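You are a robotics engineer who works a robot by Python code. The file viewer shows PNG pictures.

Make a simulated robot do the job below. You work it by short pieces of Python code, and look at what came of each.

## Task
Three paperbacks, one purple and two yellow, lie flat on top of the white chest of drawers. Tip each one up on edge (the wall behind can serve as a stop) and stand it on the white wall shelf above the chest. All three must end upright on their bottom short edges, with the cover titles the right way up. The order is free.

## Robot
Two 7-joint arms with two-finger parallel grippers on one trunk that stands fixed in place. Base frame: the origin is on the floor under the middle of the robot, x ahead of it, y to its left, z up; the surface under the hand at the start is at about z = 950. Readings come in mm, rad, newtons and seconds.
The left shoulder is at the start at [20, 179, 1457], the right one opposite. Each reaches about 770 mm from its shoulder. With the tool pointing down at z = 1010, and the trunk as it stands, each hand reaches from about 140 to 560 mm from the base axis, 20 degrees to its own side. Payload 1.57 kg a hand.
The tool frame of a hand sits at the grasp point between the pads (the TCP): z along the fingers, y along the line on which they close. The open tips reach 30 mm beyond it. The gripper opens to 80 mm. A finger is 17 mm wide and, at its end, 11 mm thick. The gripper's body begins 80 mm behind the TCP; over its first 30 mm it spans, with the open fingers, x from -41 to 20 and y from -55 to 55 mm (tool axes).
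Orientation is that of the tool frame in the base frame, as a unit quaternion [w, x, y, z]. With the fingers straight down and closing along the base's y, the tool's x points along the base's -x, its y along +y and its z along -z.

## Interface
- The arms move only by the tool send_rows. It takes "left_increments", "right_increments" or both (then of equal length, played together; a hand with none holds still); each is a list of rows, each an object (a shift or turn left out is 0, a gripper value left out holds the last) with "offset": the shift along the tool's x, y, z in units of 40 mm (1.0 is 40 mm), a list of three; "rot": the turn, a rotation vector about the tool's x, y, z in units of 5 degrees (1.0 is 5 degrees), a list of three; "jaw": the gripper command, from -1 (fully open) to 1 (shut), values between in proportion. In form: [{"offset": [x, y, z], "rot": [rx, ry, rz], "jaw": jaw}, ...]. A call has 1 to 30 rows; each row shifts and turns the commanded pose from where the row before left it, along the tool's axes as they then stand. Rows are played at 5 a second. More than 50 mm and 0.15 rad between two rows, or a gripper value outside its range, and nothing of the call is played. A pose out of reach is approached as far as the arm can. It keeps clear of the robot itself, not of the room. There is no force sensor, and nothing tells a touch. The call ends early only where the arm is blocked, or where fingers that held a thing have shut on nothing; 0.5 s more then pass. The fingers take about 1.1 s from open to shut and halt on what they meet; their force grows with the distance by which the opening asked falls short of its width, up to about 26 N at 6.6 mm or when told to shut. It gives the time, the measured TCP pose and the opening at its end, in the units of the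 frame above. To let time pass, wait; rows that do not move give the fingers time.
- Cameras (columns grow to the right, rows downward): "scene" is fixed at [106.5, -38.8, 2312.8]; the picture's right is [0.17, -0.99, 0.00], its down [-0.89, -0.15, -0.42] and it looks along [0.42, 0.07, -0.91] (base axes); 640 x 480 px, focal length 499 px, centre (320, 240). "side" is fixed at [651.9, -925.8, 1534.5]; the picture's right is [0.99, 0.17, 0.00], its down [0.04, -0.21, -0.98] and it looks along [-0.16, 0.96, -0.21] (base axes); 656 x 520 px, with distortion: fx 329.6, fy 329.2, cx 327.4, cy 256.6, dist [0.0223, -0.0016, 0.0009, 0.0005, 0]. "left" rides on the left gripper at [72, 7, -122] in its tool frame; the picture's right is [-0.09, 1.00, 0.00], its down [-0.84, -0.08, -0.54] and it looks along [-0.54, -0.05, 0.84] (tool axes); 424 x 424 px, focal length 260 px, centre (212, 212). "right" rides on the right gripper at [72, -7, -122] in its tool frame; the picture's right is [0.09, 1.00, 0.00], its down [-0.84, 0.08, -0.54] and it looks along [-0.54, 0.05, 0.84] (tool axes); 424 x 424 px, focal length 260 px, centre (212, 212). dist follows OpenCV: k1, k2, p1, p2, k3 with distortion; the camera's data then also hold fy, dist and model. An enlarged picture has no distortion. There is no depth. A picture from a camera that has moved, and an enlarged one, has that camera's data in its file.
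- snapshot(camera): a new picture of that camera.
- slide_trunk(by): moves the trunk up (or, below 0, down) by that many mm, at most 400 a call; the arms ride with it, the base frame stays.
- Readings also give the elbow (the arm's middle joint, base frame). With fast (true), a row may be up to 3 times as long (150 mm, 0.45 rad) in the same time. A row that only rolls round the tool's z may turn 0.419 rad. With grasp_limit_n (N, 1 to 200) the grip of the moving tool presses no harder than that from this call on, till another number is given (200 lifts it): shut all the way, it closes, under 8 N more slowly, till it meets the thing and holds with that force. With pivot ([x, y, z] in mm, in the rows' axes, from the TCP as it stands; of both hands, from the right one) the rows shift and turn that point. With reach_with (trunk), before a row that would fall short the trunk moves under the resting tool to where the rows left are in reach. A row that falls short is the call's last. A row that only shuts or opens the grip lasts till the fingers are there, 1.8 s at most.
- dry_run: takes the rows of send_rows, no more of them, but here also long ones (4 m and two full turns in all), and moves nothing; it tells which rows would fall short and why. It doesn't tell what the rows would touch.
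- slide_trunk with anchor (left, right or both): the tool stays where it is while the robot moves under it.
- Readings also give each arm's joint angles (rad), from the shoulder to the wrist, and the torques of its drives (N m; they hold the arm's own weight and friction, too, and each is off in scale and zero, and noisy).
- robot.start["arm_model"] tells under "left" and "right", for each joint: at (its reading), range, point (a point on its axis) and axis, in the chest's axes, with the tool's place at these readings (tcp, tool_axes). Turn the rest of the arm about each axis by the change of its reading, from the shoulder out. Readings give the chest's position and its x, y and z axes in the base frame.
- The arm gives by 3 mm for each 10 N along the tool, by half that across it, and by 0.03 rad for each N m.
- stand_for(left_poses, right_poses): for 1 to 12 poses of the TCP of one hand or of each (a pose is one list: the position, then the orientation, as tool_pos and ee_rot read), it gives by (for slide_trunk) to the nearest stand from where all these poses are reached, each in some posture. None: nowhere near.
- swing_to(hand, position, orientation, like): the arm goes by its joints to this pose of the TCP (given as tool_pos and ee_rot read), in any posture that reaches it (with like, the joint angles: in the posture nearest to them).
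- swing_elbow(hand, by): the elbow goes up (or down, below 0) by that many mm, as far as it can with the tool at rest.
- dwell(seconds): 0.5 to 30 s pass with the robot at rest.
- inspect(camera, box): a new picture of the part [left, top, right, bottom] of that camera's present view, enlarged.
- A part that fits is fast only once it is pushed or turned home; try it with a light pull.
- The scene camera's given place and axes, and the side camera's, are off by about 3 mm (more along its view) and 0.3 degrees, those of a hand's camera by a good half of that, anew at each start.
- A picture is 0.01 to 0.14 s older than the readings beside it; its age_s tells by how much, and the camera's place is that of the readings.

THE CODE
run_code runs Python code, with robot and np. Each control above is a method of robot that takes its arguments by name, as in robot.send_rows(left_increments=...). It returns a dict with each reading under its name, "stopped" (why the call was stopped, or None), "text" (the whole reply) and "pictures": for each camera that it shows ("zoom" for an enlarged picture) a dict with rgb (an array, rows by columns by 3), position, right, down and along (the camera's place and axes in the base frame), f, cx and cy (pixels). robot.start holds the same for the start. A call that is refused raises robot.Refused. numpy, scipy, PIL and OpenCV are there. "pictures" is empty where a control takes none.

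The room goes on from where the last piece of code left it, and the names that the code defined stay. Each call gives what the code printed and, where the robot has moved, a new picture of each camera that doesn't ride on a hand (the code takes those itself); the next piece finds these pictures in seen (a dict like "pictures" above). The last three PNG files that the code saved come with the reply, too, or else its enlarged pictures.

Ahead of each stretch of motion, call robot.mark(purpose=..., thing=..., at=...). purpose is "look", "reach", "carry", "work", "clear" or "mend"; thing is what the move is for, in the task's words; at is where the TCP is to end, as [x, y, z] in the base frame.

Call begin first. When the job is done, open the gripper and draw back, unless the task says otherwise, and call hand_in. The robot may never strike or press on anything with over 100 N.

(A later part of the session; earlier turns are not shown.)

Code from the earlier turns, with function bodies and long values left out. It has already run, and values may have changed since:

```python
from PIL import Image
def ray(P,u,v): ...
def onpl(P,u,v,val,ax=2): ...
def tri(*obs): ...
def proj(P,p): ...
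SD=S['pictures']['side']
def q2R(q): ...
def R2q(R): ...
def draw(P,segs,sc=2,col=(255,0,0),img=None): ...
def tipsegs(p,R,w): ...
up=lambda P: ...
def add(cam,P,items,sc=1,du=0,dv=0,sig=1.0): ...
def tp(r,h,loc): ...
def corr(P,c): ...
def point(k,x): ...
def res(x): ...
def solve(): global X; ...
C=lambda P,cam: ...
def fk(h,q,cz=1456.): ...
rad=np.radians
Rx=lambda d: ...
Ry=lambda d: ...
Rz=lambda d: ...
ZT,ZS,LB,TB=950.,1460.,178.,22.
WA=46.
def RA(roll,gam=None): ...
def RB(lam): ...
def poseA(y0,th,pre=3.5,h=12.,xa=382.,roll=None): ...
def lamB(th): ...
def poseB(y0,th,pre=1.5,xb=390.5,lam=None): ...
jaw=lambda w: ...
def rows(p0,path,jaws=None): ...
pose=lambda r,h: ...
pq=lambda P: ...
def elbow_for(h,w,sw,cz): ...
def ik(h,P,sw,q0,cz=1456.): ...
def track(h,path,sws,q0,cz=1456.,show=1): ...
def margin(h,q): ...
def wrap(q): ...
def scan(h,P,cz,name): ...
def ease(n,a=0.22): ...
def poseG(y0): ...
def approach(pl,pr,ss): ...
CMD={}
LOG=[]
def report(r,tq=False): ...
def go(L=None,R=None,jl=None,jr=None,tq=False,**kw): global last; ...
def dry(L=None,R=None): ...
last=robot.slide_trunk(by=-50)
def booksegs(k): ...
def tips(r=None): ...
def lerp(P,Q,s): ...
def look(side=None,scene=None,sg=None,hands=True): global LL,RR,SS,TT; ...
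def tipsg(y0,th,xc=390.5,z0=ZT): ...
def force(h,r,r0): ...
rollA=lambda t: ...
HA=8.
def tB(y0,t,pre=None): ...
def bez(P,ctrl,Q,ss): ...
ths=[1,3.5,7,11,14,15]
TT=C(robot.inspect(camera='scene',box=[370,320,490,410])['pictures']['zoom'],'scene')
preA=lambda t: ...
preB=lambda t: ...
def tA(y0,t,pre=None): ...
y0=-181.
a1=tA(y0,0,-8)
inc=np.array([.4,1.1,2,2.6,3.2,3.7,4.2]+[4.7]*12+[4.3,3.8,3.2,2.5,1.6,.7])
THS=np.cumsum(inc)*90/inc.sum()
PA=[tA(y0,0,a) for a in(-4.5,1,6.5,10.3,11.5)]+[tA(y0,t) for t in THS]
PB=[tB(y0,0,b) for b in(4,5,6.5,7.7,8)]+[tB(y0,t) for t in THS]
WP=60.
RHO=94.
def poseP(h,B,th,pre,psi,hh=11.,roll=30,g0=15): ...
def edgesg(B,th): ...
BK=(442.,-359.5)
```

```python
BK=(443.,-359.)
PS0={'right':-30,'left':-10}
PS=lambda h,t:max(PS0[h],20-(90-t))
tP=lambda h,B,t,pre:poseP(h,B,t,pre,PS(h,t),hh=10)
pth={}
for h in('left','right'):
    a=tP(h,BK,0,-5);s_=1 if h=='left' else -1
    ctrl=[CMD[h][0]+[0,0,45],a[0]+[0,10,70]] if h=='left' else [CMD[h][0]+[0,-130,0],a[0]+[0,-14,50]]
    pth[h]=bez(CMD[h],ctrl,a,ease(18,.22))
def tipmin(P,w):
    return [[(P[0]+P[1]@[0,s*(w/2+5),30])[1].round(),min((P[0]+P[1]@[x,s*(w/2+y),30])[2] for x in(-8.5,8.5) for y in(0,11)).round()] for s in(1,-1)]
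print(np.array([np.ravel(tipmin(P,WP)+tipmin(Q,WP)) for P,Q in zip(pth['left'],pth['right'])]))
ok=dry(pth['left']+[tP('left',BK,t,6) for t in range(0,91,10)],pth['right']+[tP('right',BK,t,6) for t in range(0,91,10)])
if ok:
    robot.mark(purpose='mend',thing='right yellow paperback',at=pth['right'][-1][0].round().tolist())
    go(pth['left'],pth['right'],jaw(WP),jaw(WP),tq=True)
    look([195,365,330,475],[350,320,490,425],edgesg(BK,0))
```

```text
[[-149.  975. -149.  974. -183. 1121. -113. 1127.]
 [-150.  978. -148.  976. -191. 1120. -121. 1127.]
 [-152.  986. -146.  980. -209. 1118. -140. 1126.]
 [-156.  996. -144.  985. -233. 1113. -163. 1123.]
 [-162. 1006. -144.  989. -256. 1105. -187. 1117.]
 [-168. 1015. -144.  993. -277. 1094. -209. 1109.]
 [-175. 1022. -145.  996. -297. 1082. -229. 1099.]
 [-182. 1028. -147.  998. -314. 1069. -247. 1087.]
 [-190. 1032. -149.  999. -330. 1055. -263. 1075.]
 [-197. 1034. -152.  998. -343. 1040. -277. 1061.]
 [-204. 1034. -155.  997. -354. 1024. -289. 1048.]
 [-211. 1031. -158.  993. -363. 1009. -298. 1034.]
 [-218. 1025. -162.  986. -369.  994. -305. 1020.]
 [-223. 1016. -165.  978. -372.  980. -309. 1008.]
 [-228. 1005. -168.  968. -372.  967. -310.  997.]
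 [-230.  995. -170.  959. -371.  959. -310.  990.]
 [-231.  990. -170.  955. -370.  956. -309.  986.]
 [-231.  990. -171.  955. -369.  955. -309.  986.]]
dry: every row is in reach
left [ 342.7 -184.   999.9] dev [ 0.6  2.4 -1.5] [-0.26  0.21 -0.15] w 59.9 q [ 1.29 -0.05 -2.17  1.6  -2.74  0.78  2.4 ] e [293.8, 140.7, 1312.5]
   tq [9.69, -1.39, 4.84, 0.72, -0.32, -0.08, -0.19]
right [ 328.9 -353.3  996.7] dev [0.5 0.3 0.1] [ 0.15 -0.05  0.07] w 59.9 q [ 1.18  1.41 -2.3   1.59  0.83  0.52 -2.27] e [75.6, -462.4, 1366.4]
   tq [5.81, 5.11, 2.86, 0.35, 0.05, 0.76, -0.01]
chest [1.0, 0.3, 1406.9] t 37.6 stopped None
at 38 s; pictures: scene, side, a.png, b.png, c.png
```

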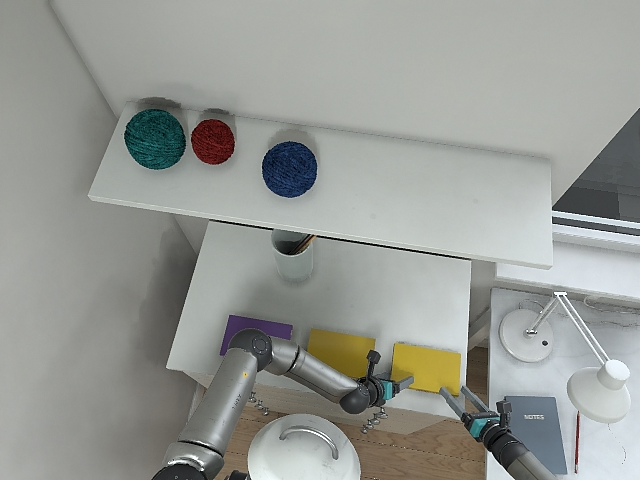

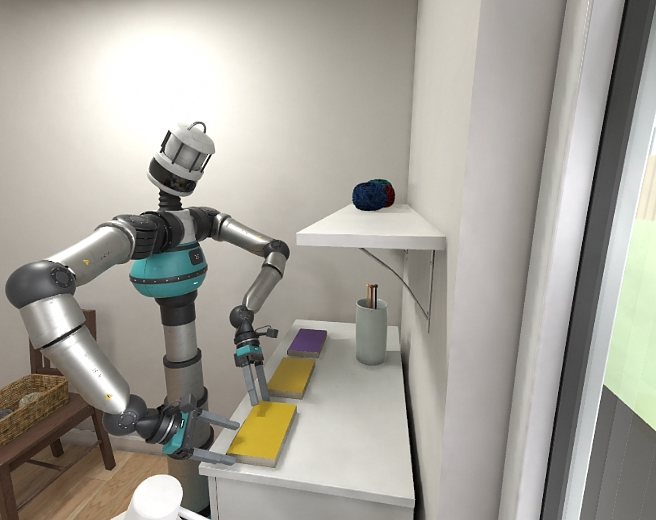

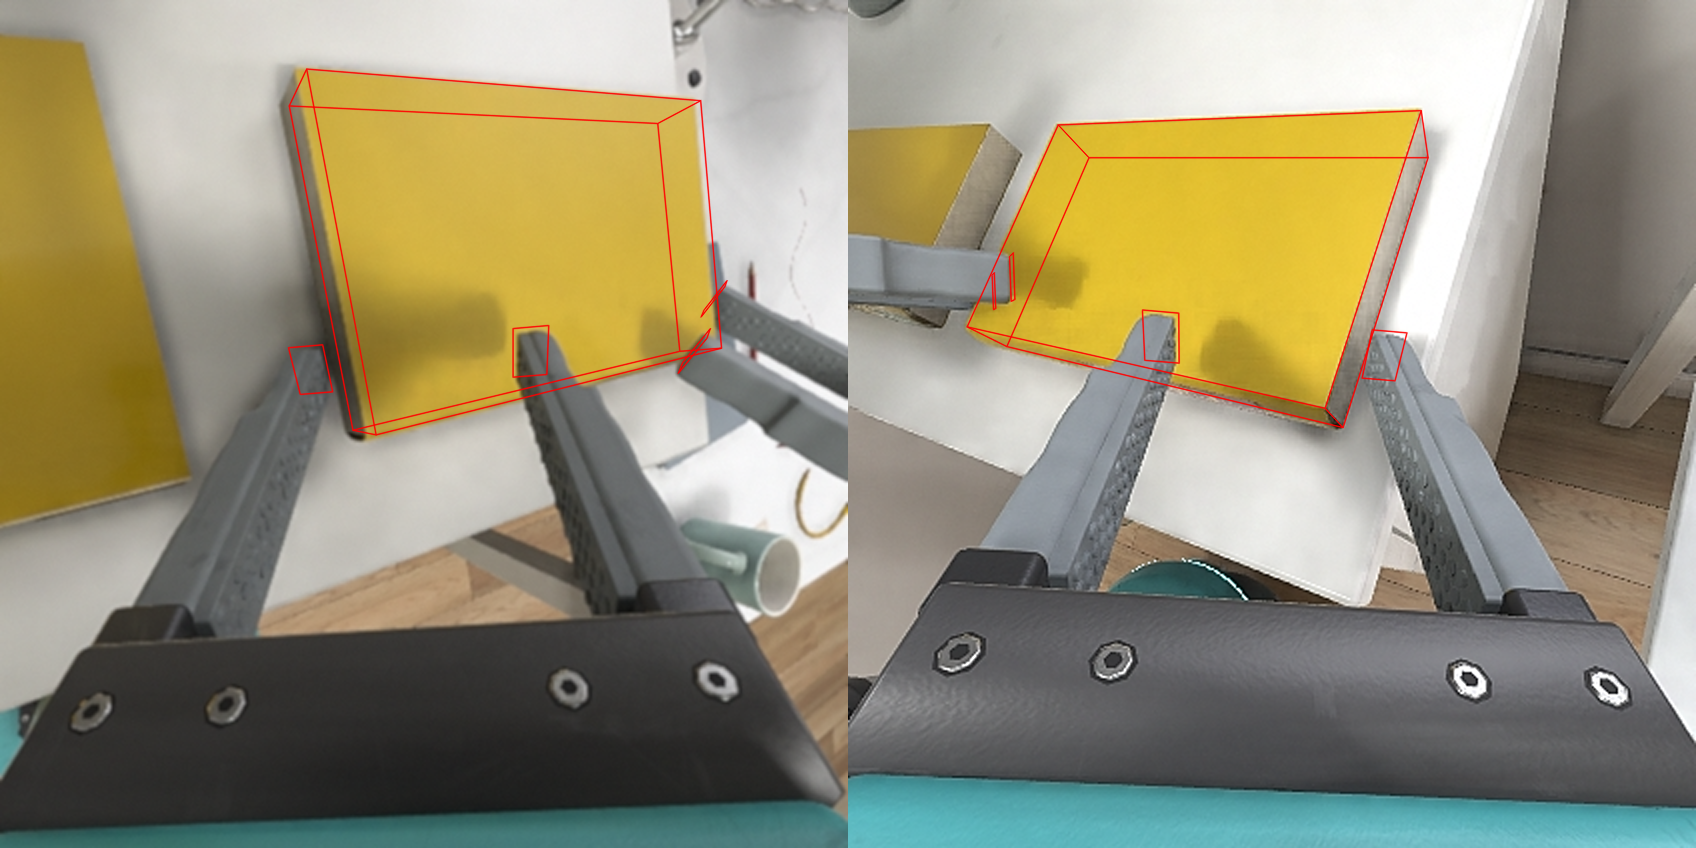

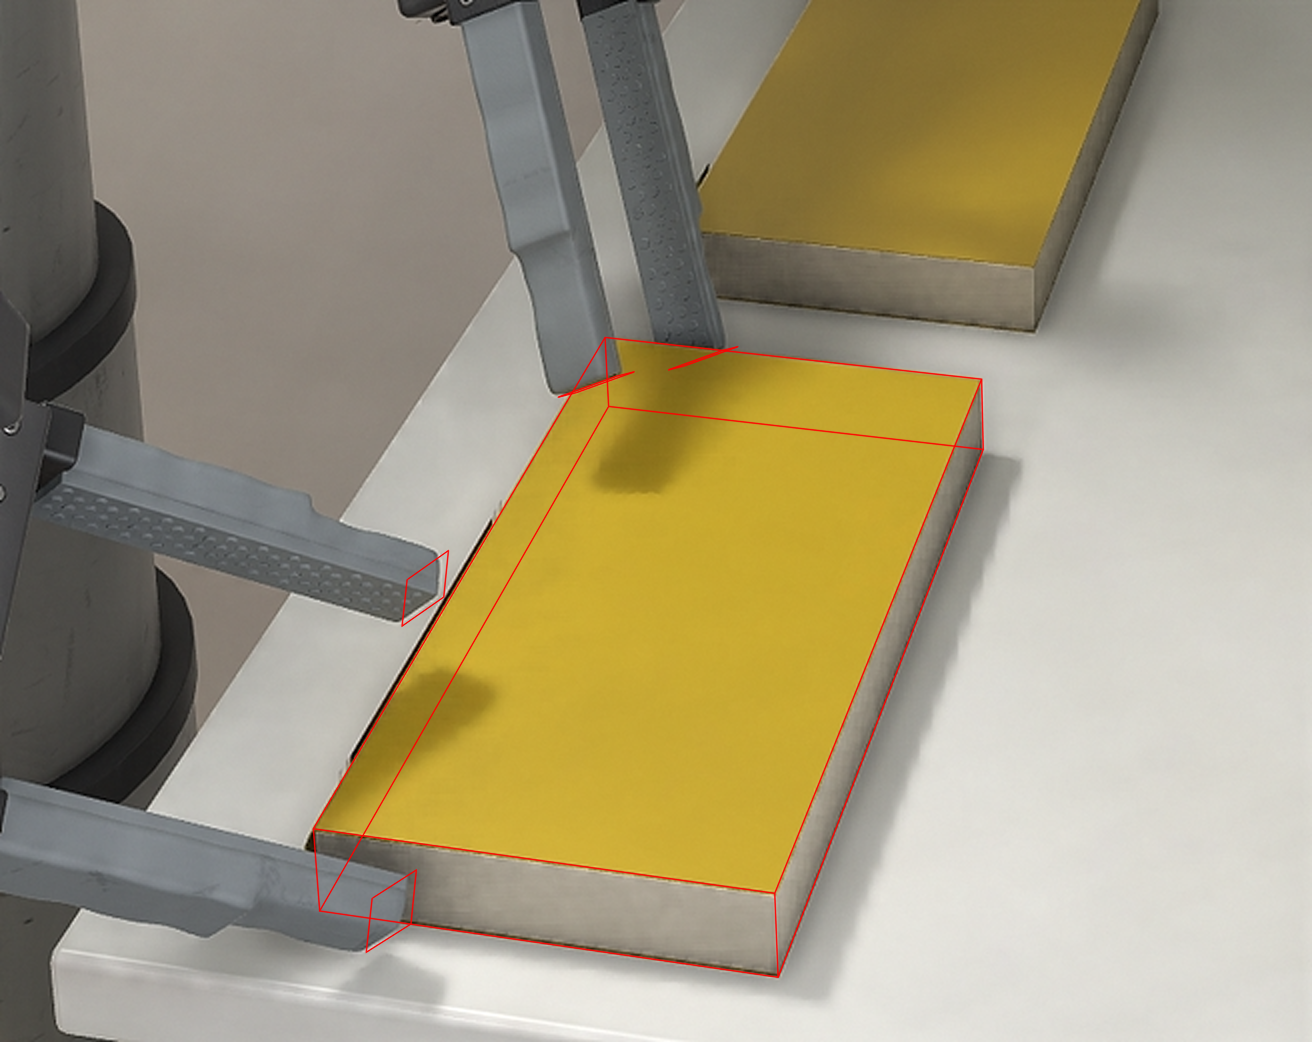

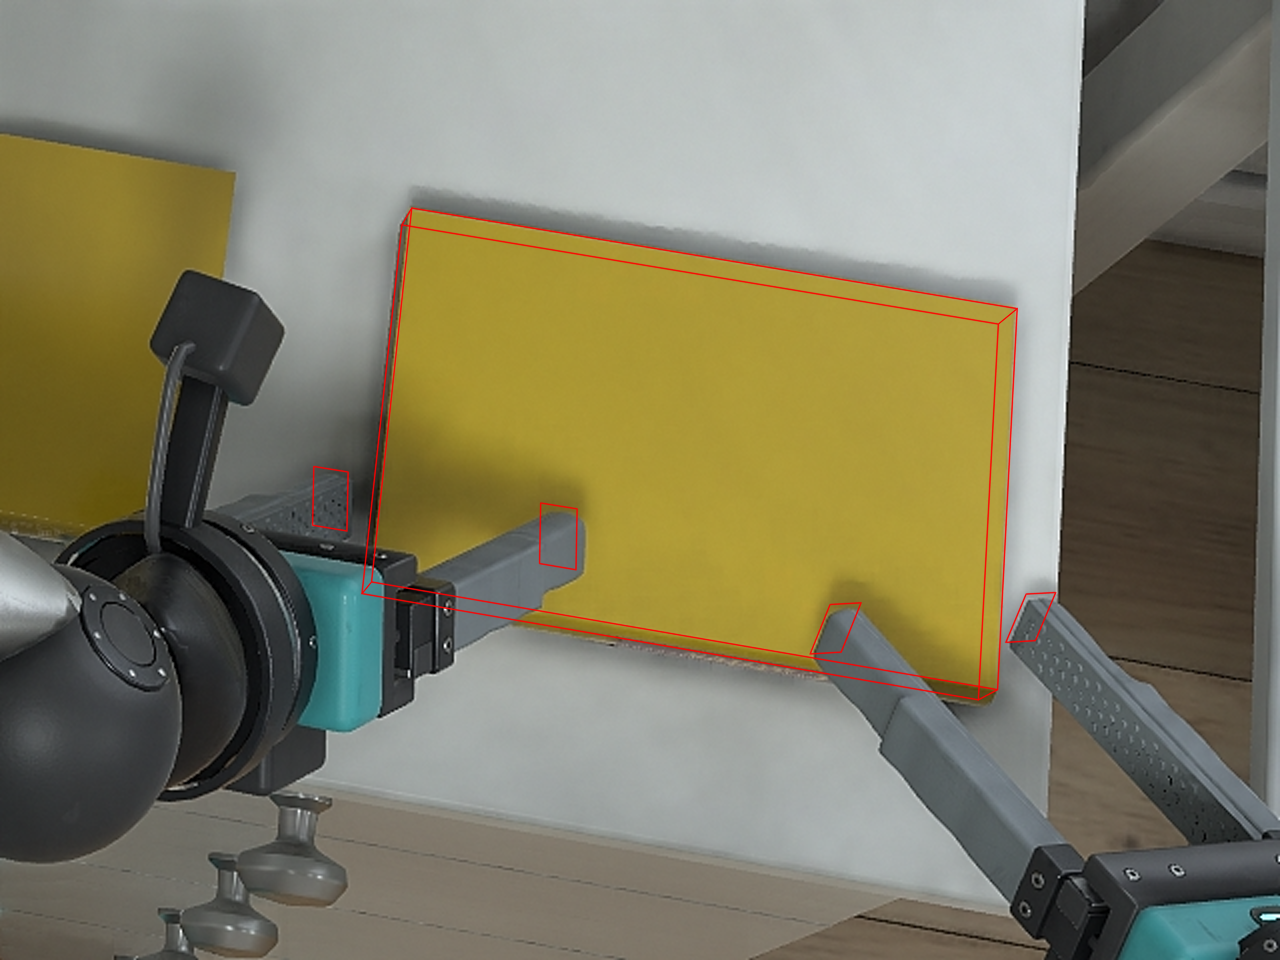

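```python
def swivel(h,r):
    p,R=pose(r,h);return min(range(0,180,2),key=lambda s:np.linalg.norm(elbow_for(h,p-210*R[:,2],s,r['chest position'][2])[0]-r[h+'_elbow']))
sw=swivel('right',last);print(sw,swivel('left',last),[swivel('right',r) for r in LOG])
print('late');_=track('right',[tP('right',BK,t,6) for t in range(0,91,10)],sw,last['right_joint angles'],cz=1407)
print('early');_=track('right',[poseP('right',BK,t,6,min(20,-30+t)) for t in range(0,91,10)],sw,last['right_joint angles'],cz=1407)
print('left');_=track('left',[tP('left',BK,t,6) for t in range(0,91,10)],swivel('left',last),last['left_joint angles'],cz=1407)
```

```text
144 104 [112, 128, 118, 128, 118, 104, 122, 118, 124, 102, 144]
late
0 [ 328. -343.  997.] D 426 q [ 1.21  1.41 -2.33  1.63  0.9   0.49 -2.34] e [  77. -463. 1364.]
1 [ 332. -343. 1013.] D 417 q [ 1.52  1.42 -2.62  1.68  0.91  0.48 -2.33] e [  77. -465. 1379.]
2 [ 337. -343. 1028.] D 410 q [ 1.8   1.41 -2.89  1.71  0.93  0.47 -2.31] e [  80. -465. 1393.]
3 [ 346. -343. 1042.] D 405 q [ 2.    1.38 -3.06  1.74  0.94  0.46 -2.29] e [  85. -465. 1405.]
4 [ 357. -343. 1055.] D 403 q [ 2.1   1.34 -3.14  1.75  0.95  0.46 -2.26] e [  91. -463. 1415.]
5 [ 376. -343. 1068.] D 409 q [ 2.18  1.22 -3.17  1.72  0.62  0.39 -1.72] e [ 119. -453. 1441.]
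6 [ 398. -343. 1078.] D 429 q [ 2.14  1.1  -3.06  1.61  0.18  0.45 -1.1 ] e [ 148. -438. 1454.]
7 [ 421. -343. 1084.] D 460 q [ 2.02  1.   -2.92  1.43 -0.07  0.64 -0.68] e [ 179. -420. 1453.]
8 [ 444. -343. 1086.] D 500 q [ 1.84  0.88 -2.74  1.15 -0.18  0.9  -0.45] e [ 213. -397. 1434.]
9 [ 468. -343. 1083.] D 546 q [ 1.58  0.72 -2.55  0.69 -0.23  1.27 -0.33] e [ 250. -358. 1387.]
early
0 [ 328. -343.  998.] D 426 q [ 1.23  1.41 -2.35  1.63  0.9   0.49 -2.34] e [  77. -463. 1365.]
1 [ 338. -343. 1017.] D 415 q [ 1.84  1.34 -2.91  1.69  0.66  0.38 -1.91] e [  99. -461. 1400.]
2 [ 352. -343. 1034.] D 419 q [ 2.02  1.22 -3.03  1.67  0.23  0.38 -1.29] e [ 124. -452. 1426.]
3 [ 368. -343. 1049.] D 435 q [ 2.03  1.11 -2.98  1.58 -0.1   0.51 -0.78] e [ 151. -439. 1440.]
4 [ 386. -343. 1060.] D 463 q [ 1.94  1.01 -2.87  1.41 -0.24  0.73 -0.5 ] e [ 180. -422. 1440.]
5 [ 406. -343. 1068.] D 500 q [ 1.8   0.9  -2.72  1.16 -0.29  1.01 -0.33] e [ 212. -399. 1425.]
6 [ 420. -343. 1076.] D 509 q [ 1.78  0.86 -2.69  1.08 -0.27  1.06 -0.32] e [ 220. -392. 1422.]
7 [ 436. -343. 1081.] D 520 q [ 1.73  0.82 -2.66  0.98 -0.26  1.12 -0.32] e [ 229. -384. 1416.]
8 [ 452. -343. 1084.] D 533 q [ 1.67  0.77 -2.61  0.85 -0.24  1.19 -0.32] e [ 240. -372. 1404.]
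9 [ 469. -343. 1083.] D 547 q [ 1.58  0.71 -2.54  0.67 -0.23  1.27 -0.33] e [ 251. -357. 1385.]
left
0 [ 342. -197. 1001.] D 437 q [ 1.3  -0.1  -2.17  1.57 -2.72  0.78  2.4 ] e [ 292.  127. 1314.]
1 [ 345. -197. 1018.] D 430 q [ 1.33 -0.08 -2.15  1.61 -2.68  0.79  2.38] e [ 296.  131. 1324.]
2 [ 351. -197. 1033.] D 426 q [ 1.36 -0.07 -2.12  1.63 -2.63  0.8   2.34] e [ 300.  135. 1333.]
3 [ 360. -197. 1047.] D 424 q [ 1.39 -0.05 -2.09  1.64 -2.58  0.8   2.3 ] e [ 302.  139. 1341.]
4 [ 371. -197. 1060.] D 425 q [ 1.42 -0.04 -2.06  1.63 -2.53  0.79  2.25] e [ 304.  142. 1349.]
5 [ 383. -197. 1070.] D 429 q [ 1.43 -0.03 -2.04  1.61 -2.48  0.77  2.18] e [ 306.  145. 1354.]
6 [ 398. -197. 1078.] D 435 q [ 1.45 -0.02 -2.01  1.58 -2.42  0.75  2.12] e [ 307.  147. 1358.]
7 [ 421. -197. 1084.] D 466 q [ 1.46 -0.02 -1.96  1.39 -1.94  0.65  1.73] e [ 308.  146. 1365.]
8 [ 444. -197. 1086.] D 506 q [ 1.45 -0.08 -1.93  1.11 -1.41  0.69  1.25] e [ 305.  128. 1363.]
9 [ 468. -197. 1083.] D 551 q [ 1.39 -0.25 -1.92  0.61 -0.97  0.93  0.81] e [ 289.   81. 1347.]
at 38 s; pictures: none, as the robot has not moved
```

```python
PS=lambda h,t:float(np.interp(t,[14,59],[-30,15]) if h=='right' else np.interp(t,[62,87],[-10,15]))
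CMD['left']=(CMD['left'][0]+[0,.8,-.6],CMD['left'][1])
PRE=6.5
seq=[(0,-3),(0,1.5),(0,5),(0,PRE)]+[(t,PRE) for t in 45*ease(12,.3)]
PL=[tP('left',BK,*a) for a in seq];PR=[tP('right',BK,*a) for a in seq]
robot.mark(purpose='work',thing='right yellow paperback',at=tP('right',BK,90,PRE)[0].round().tolist())
if dry(PL+[tP('left',BK,t,PRE) for t in range(50,91,10)],PR+[tP('right',BK,t,PRE) for t in range(50,91,10)]):
    go(PL,PR,tq=True)
    look([205,355,340,475],None,edgesg(BK,45))
```

```text
dry: every row is in reach
left [ 377.2 -194.1 1063.5] dev [ 0.5  3.8 -1.5] [1.19 0.03 0.46] w 61.8 q [ 1.49 -0.07 -2.12  1.63 -2.48  0.75  2.29] e [308.3, 134.6, 1369.5]
   tq [11.22, -3.3, 8.84, 0.96, -1.26, -1.86, -0.03]
right [ 384.9 -346.6 1064.7] dev [ 0.1 -4.5 -0.8] [-0.86 -0.12 -0.02] w 61.8 q [ 1.57  1.35 -2.15  1.54 -0.88  0.74 -0.19] e [107.9, -458.9, 1393.0]
   tq [8.66, -2.97, 6.75, 3.91, 1.83, 0.65, 0.03]
chest [-0.7, 0.5, 1404.6] t 41.2 stopped None
at 41 s; pictures: scene, side, a.png, b.png
```

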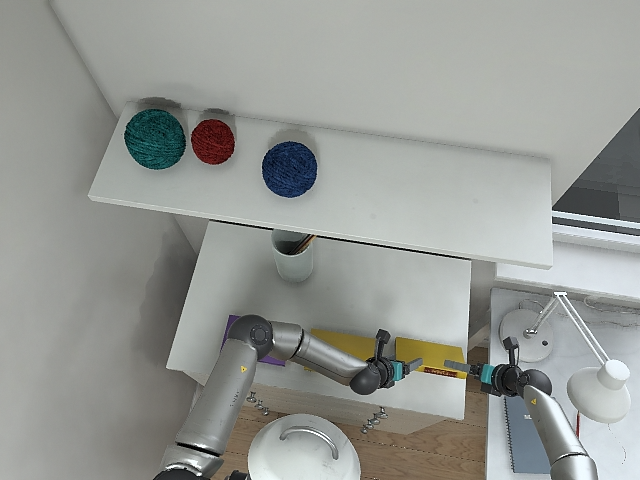

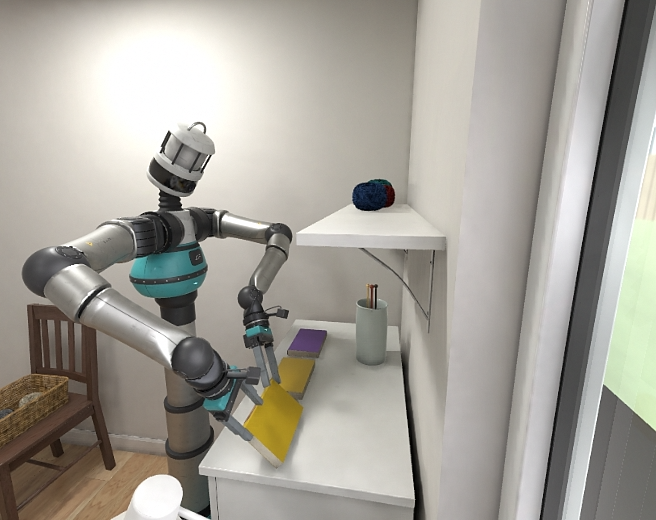

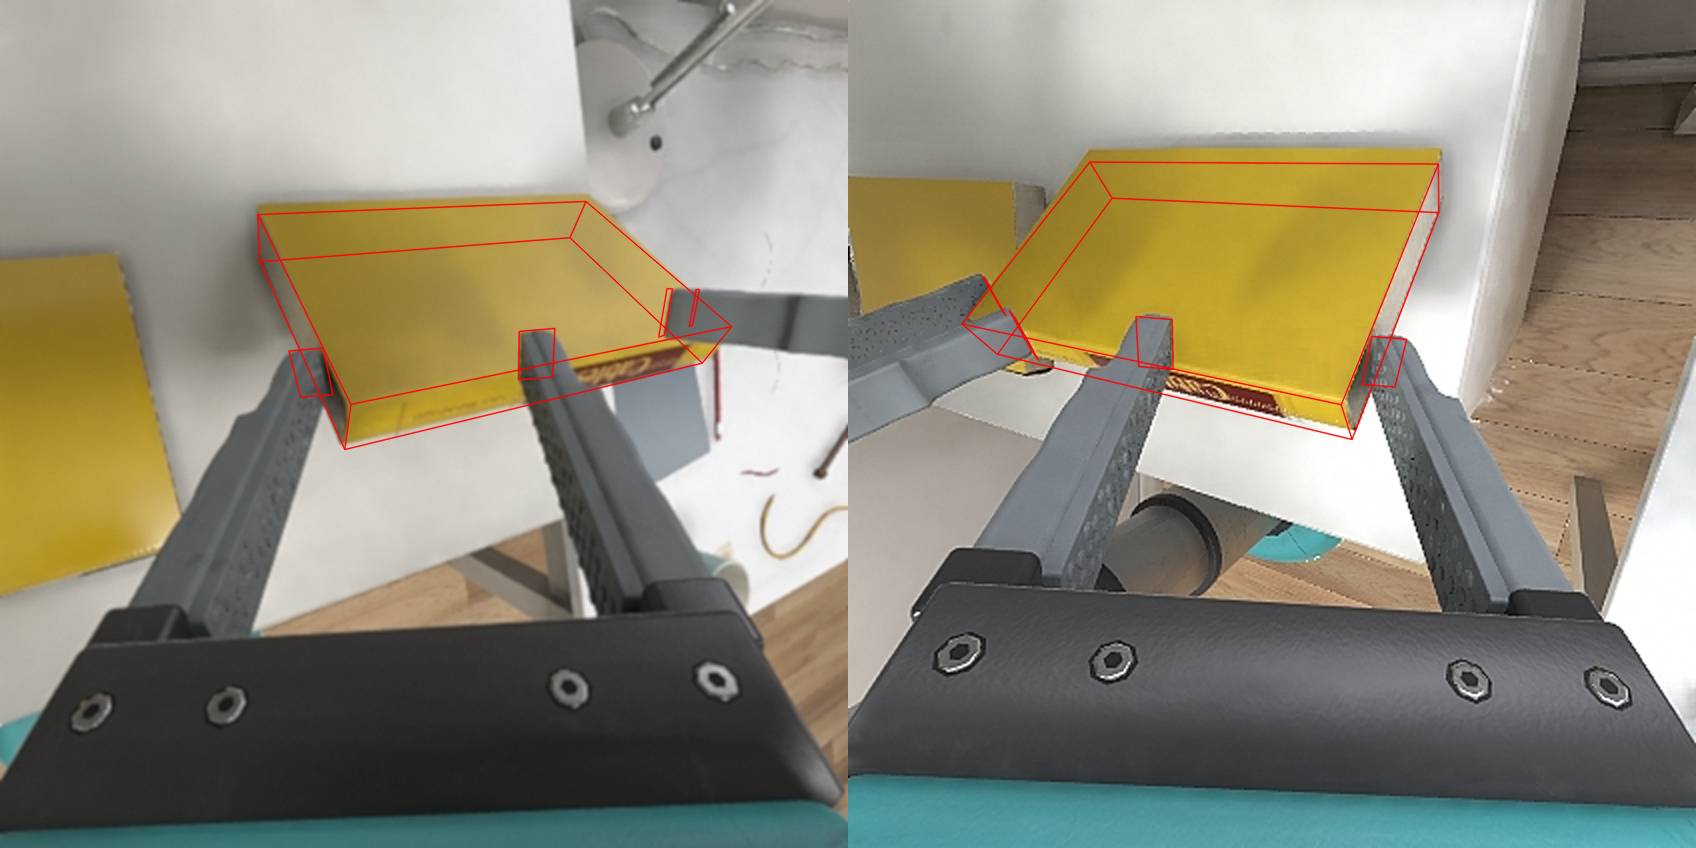

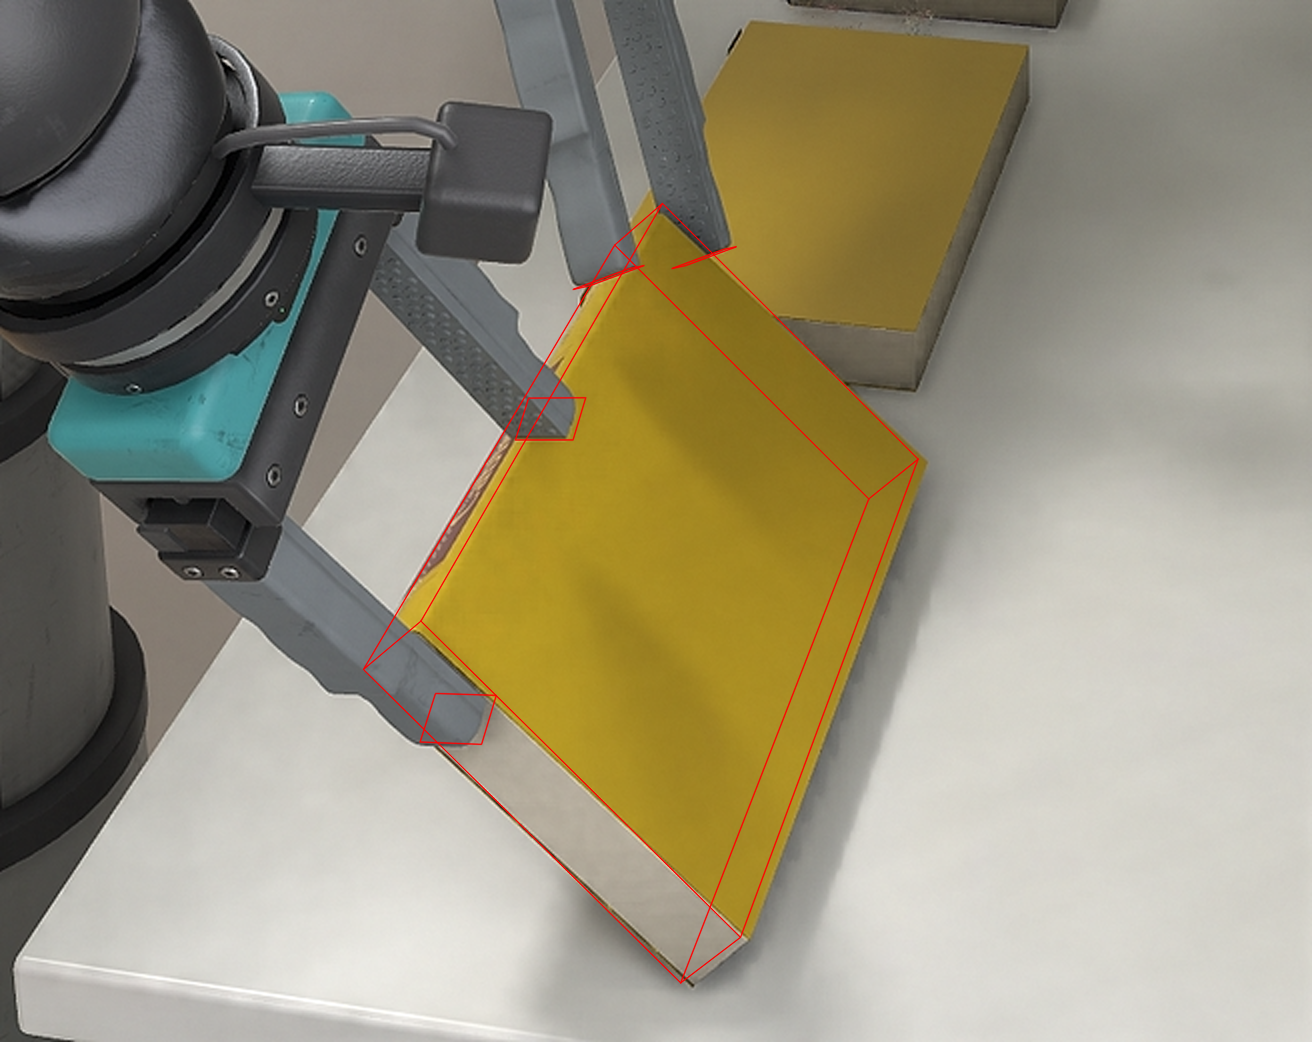

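```python
ss=ease(12,.25)
def tP2(h,s):
    p,R=tP(h,BK,45+45*s,PRE);return p+np.array([2.5,0,1.5])*s,R
PL=[tP2('left',s) for s in ss];PR=[tP2('right',s) for s in ss]
if dry(PL,PR):
    go(PL,PR,tq=True)
    look([215,355,350,475],[360,300,500,405],edgesg((446,-359),90))
```

```text
dry: every row is in reach
left [ 469.  -192.4 1086.5] dev [2.2 5.5 0.5] [ 1.17  0.08 -0.01] w 61.3 q [ 1.4  -0.17 -1.85  0.8  -1.21  0.87  0.97] e [297.2, 102.1, 1348.9]
   tq [12.42, -5.51, 6.2, 1.49, 1.33, -1.82, -0.08]
right [ 466.6 -346.5 1086.1] dev [-0.2 -4.4  0.1] [-1.31  0.08  0.02] w 61.5 q [ 1.51  0.91 -2.08  0.88 -0.7   1.19 -0.18] e [217.5, -395.2, 1380.1]
   tq [11.83, -3.85, 6.35, 1.34, 2.09, 0.67, 0.06]
chest [-0.2, 0.6, 1406.5] t 43.9 stopped None
at 44 s; pictures: scene, side, a.png, b.png, c.png
```

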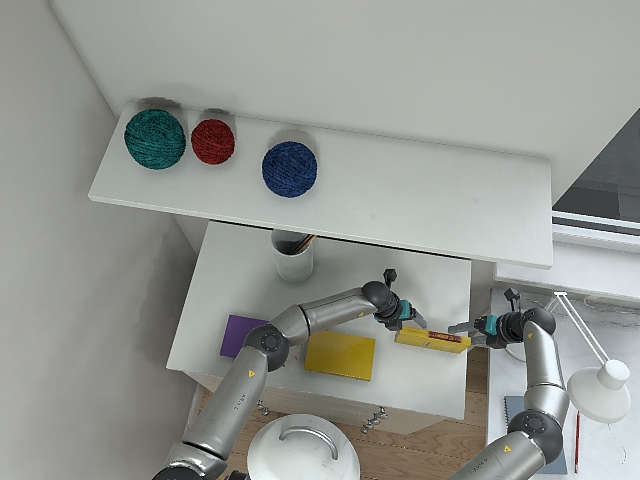

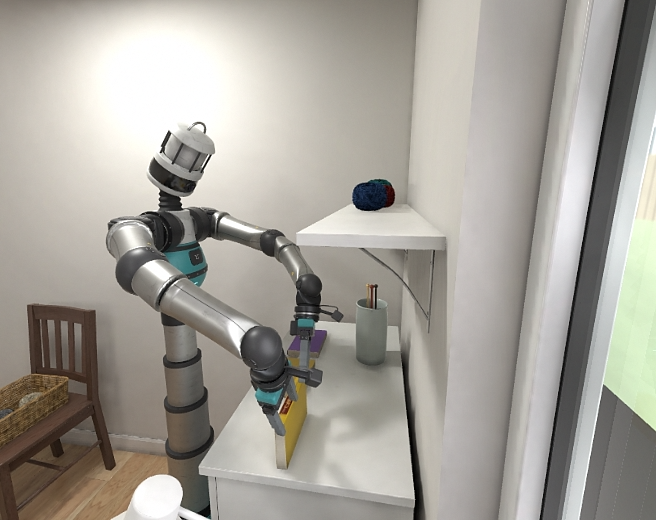

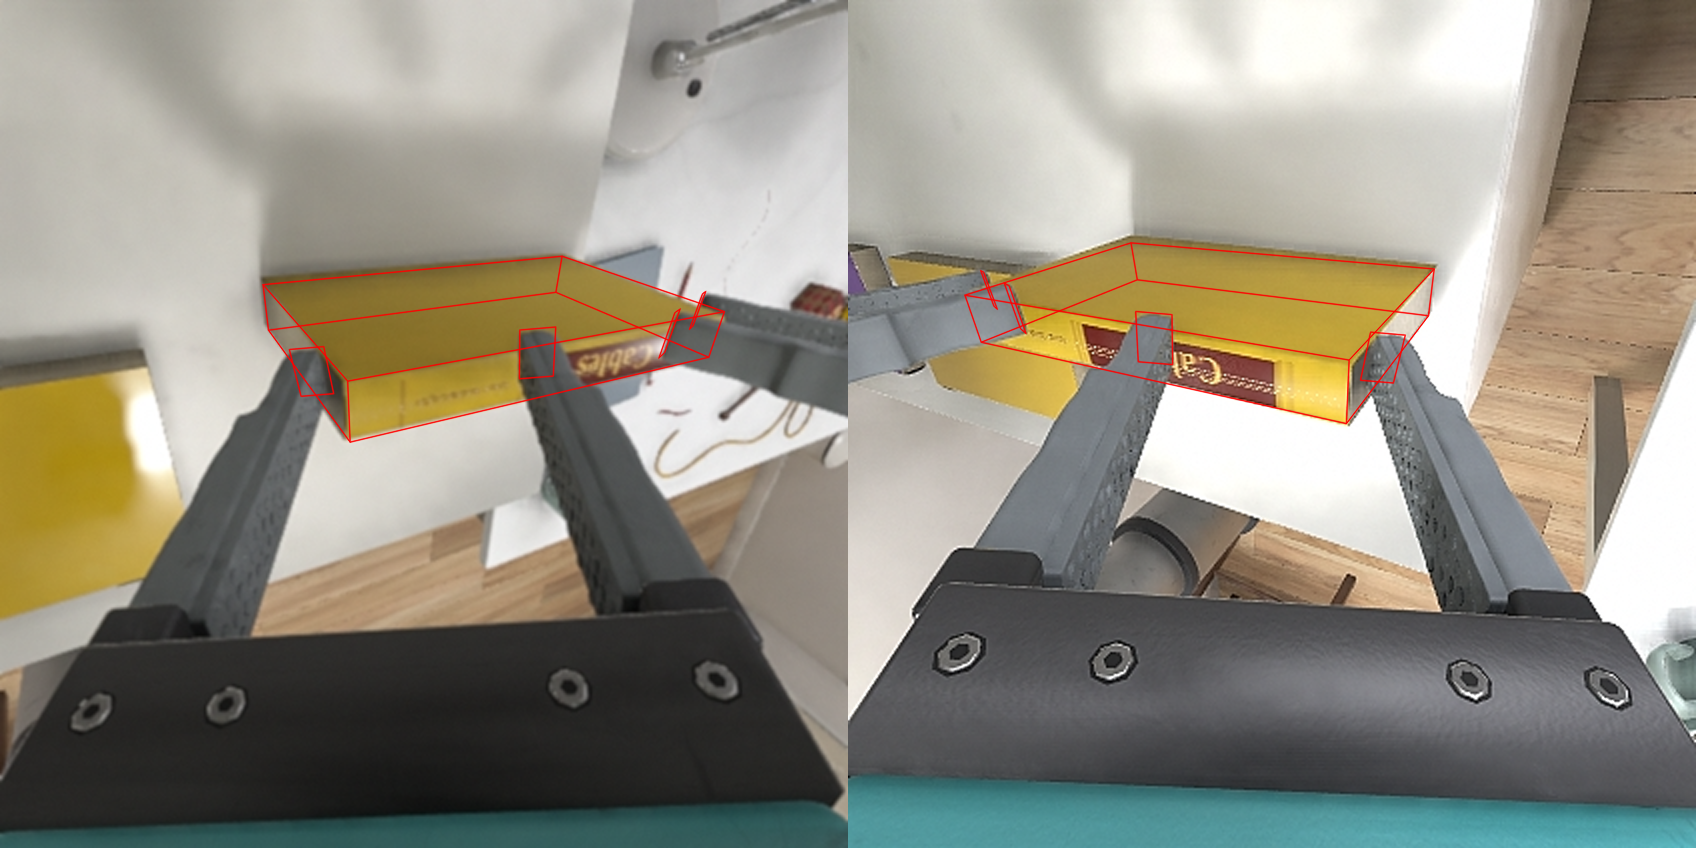

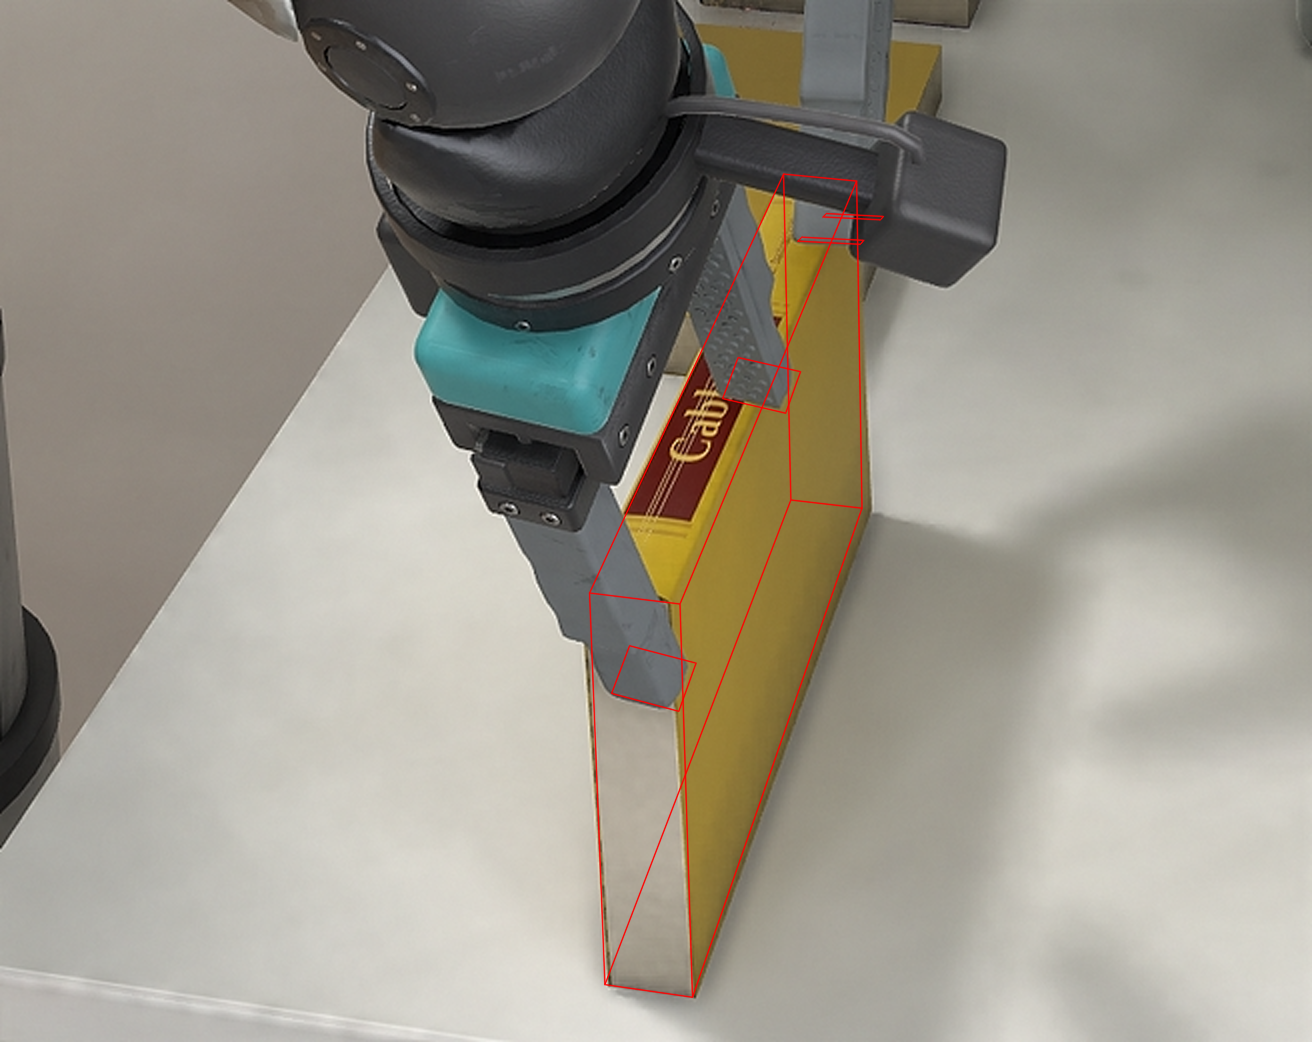

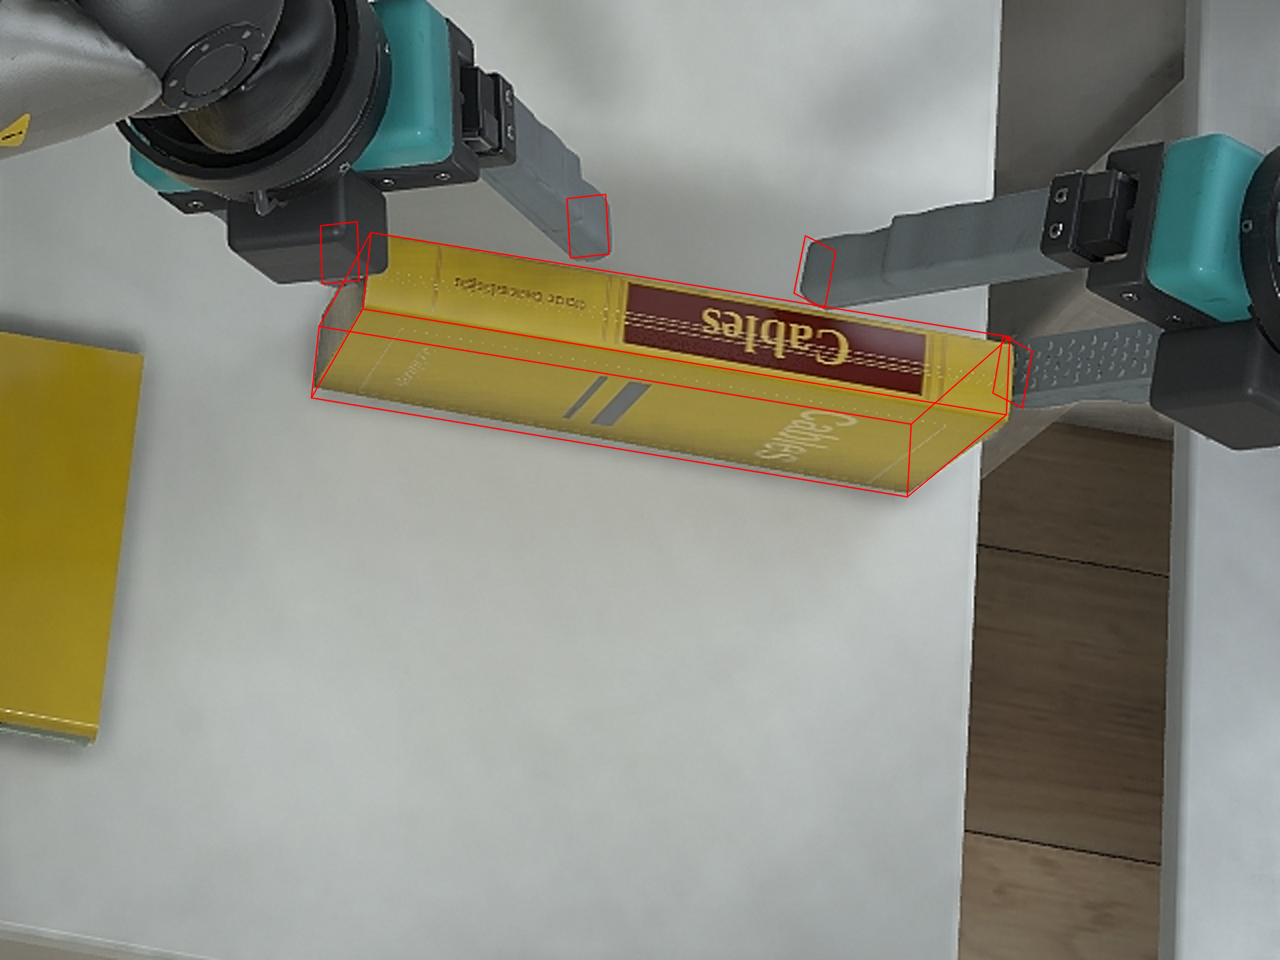

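```python
import itertools
def boxpts(lo,hi,step=4):
    ax=[np.linspace(a,b,max(2,int((b-a)/step)+1)) for a,b in zip(lo,hi)];return np.array(list(itertools.product(*ax)))
def handpts(w):
    P=[]
    for s in(1,-1):
        for lo,hi in(((-8.5,w/2,-5),(8.5,w/2+11,30)),((-11,w/2,-80),(11,w/2+16,-5))):P.append(boxpts(lo,hi)*[1,s,1])
    P+=[boxpts((-41,-55,-115),(20,55,-80),10),boxpts((-40,-40,-250),(40,40,-115),20),boxpts((50,-25,-160),(100,25,-112),12)]
    return np.vstack(P)
def clear(pts,lo,hi): return np.linalg.norm(np.maximum(0,np.maximum(np.array(lo)-pts,pts-np.array(hi))),axis=1).min()
W=lambda P,pts:P[0]+pts@P[1].T
RG=np.array([[0,-np.cos(rad(30)),-.5],[-1,0,0],[0,.5,-np.cos(rad(30))]]).T
def poseG(xc,yt): return np.array([xc,yt+55,1031.]),RG
def regrasp(xc,yt,nxt):
    r0,l0=CMD['right'],CMD['left'];G=poseG(xc,yt)
    PR=[(r0[0]+[0,-d,z],r0[1]) for d,z in((2.5,0),(7,0),(12,1),(16,5))];PL=[(l0[0]+[0,d,z],l0[1]) for d,z in((2.5,0),(7,0),(12,1),(18,6))]
    c0=PR[-1][0]+30*r0[1][:,2];c1=G[0]+30*RG[:,2];n=18
    rs=np.r_[ease(13,.15),np.ones(n-13)]
    kk=[0,4,8,11,14,17,18]
    from scipy.interpolate import PchipInterpolator as PC
    cs=PC(kk,np.array([c0,[xc+3,yt+13,1078],[xc,yt+17,1077],[xc,yt+28,1064],[xc,yt+47,1037],c1+[0,-2,3],c1]))(np.arange(1,n+1))
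    for c,s in zip(cs,rs):
        R=lerp(r0,G,s)[1];PR.append((c-30*R[:,2],R))
    t=np.arange(1,n+1)/n
    PL+=bez(PL[-1],[PL[-1][0]+[0,55,35]],nxt,np.sin(t*np.pi/2)**1.3)
    return PL,PR
BM=(445.1,-128.6);BP=(445.1,101.4)
def hover(h,B,dz=50):
    p,R=tP(h,B,0,-9);return p+[0,0,dz],R
xc,yt=458.,-359.
PL,PR=regrasp(xc,yt,hover('left',BM));HP=handpts(WP)
bk=((xc-11,yt,950),(xc+11,yt+178,1062))
print('R clear',[round(clear(W(P,HP),*bk)) for P in PR]);print('L clear',[round(clear(W(P,HP),*bk)) for P in PL])
print('lamp',min(W(P,HP)[:,1].min() for P in PR))
MROT=np.array([[0,1,0],[0,0,-1],[-1,0,0.]]).T;RP=MROT@RG
def carry(G,ys,n=26,gap=12):
    E=(np.array([598,ys,ZS+123+gap]),RP);p=G[0]
    from scipy.interpolate import PchipInterpolator as PC,CubicSpline
    f=lambda a:p[1]+(ys-p[1])*a
    K=np.array([p,p+[-3,0,60],[425,f(.05),1220],[392,f(.25),1400],[392,f(.62),1560],[440,f(.9),1632],[530,ys,1630],E[0]])
    u=np.r_[0,np.cumsum(np.linalg.norm(np.diff(K,axis=0),axis=1))];cs=CubicSpline(u,K);uu=ease(n,.2)*u[-1]
    sm=lambda x:(lambda x:x*x*(3-2*x))(np.clip(x,0,1))
    rr=np.interp(np.arange(1,n+1),np.arange(3,23),np.r_[0,ease(19,.15)])
    return [(cs(a),lerp(G,E,r)[1]) for a,r in zip(uu,rr)]
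G=poseG(xc,yt);BPTS=(boxpts(*bk,8)-G[0])@RG
SHELF=((509,-402,1437),(752,500,1460))
PC1=carry(G,-40,28)
def chk(PC1):
    print('book-shelf',[round(clear(W(P,BPTS),*SHELF)) for P in PC1]);print('hand-shelf',[round(clear(W(P,HP),*SHELF)) for P in PC1])
    print('low',[round(W(P,BPTS)[:,2].min()) for P in PC1[:8]],'D',[round(np.linalg.norm(P[0]-210*P[1][:,2]-[20,-179,1407])) for P in PC1])
    rw=rows(PC1[0],PC1[1:]);print('max step',max(np.linalg.norm(x['offset']) for x in rw)*40,max(np.linalg.norm(x['rot']) for x in rw)*5)
chk(PC1)
pr_=PR[1::2]+PC1[1::2];pl_=PL[1::2]+[PL[-1]]*14
dry(pl_,pr_)
```

```text
R clear [0, 0, 6, 10, 10, 10, 9, 10, 10, 10, 10, 12, 14, 16, 18, 19, 19, 19, 19, 19, 19, 19]
L clear [0, 0, 6, 12, 16, 24, 27, 29, 30, 36, 45, 60, 77, 95, 115, 134, 152, 168, 182, 192, 198, 200]
lamp -530.3431072410311
book-shelf [376, 369, 353, 327, 292, 252, 214, 179, 148, 123, 106, 84, 54, 35, 41, 51, 54, 51, 37, 35, 51, 55, 49, 37, 25, 16, 13, 12]
hand-shelf [169, 162, 146, 119, 84, 59, 55, 66, 67, 64, 68, 87, 84, 78, 82, 92, 108, 126, 141, 151, 157, 156, 150, 138, 125, 117, 113, 113]
low [951, 958, 974, 999, 1028, 1055, 1083, 1112] D [531, 529, 524, 513, 492, 464, 436, 410, 388, 370, 356, 346, 341, 339, 342, 349, 359, 374, 391, 409, 432, 457, 480, 497, 507, 511, 512, 512]
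max step 40.863369778216104 7.430340557275569
dry: every row is in reach
at 44 s; pictures: scene, side
```

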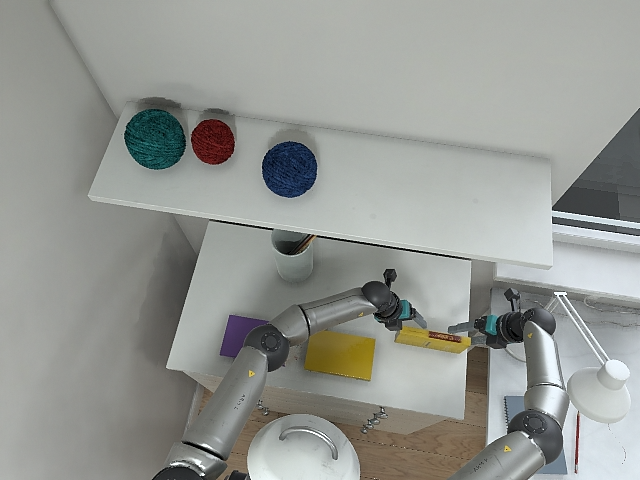

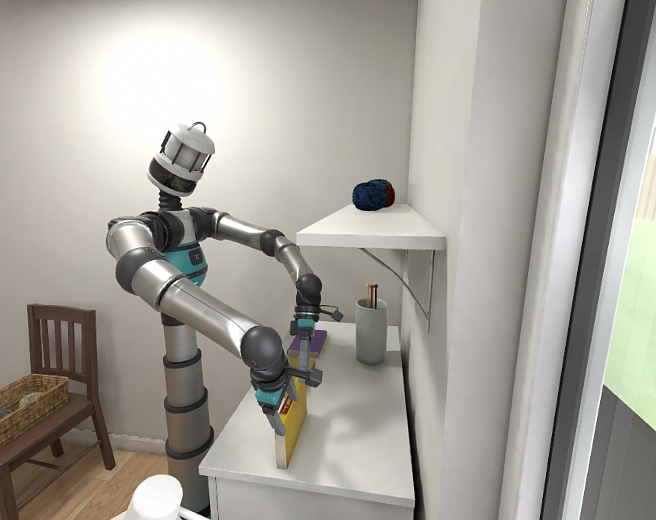

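```python
robot.mark(purpose='reach',thing='right yellow paperback',at=G[0].round().tolist())
print(max(np.linalg.norm(x['rot']) for x in rows(CMD['right'],PR))*5)
go(PL,PR,tq=True)
look([215,355,350,475],[360,300,500,405],edgesg((xc-11,yt),90))
```

```text
7.475398678515357
left [ 345.8   47.8 1052.1] dev [ 1.6 -0.2  0.7] [ 0.07  0.38 -0.  ] w 60.1 q [ 1.26  0.88 -1.99  2.18 -2.73  0.67  1.85] e [211.1, 391.0, 1331.2]
   tq [7.73, 1.77, 4.34, 2.22, -0.37, -0.4, -0.19]
right [ 458.8 -301.7 1032.3] dev [0.8 2.3 1.3] [0.25 0.02 0.26] w 60.3 q [ 1.4   0.82 -2.13  0.87 -0.58  1.08  1.22] e [232.0, -375.7, 1353.2]
   tq [13.17, 2.5, 3.34, -1.38, 0.24, 0.21, 0.04]
chest [-0.2, 0.4, 1406.7] t 48.8 stopped None
at 49 s; pictures: scene, side, a.png, b.png, c.png
```

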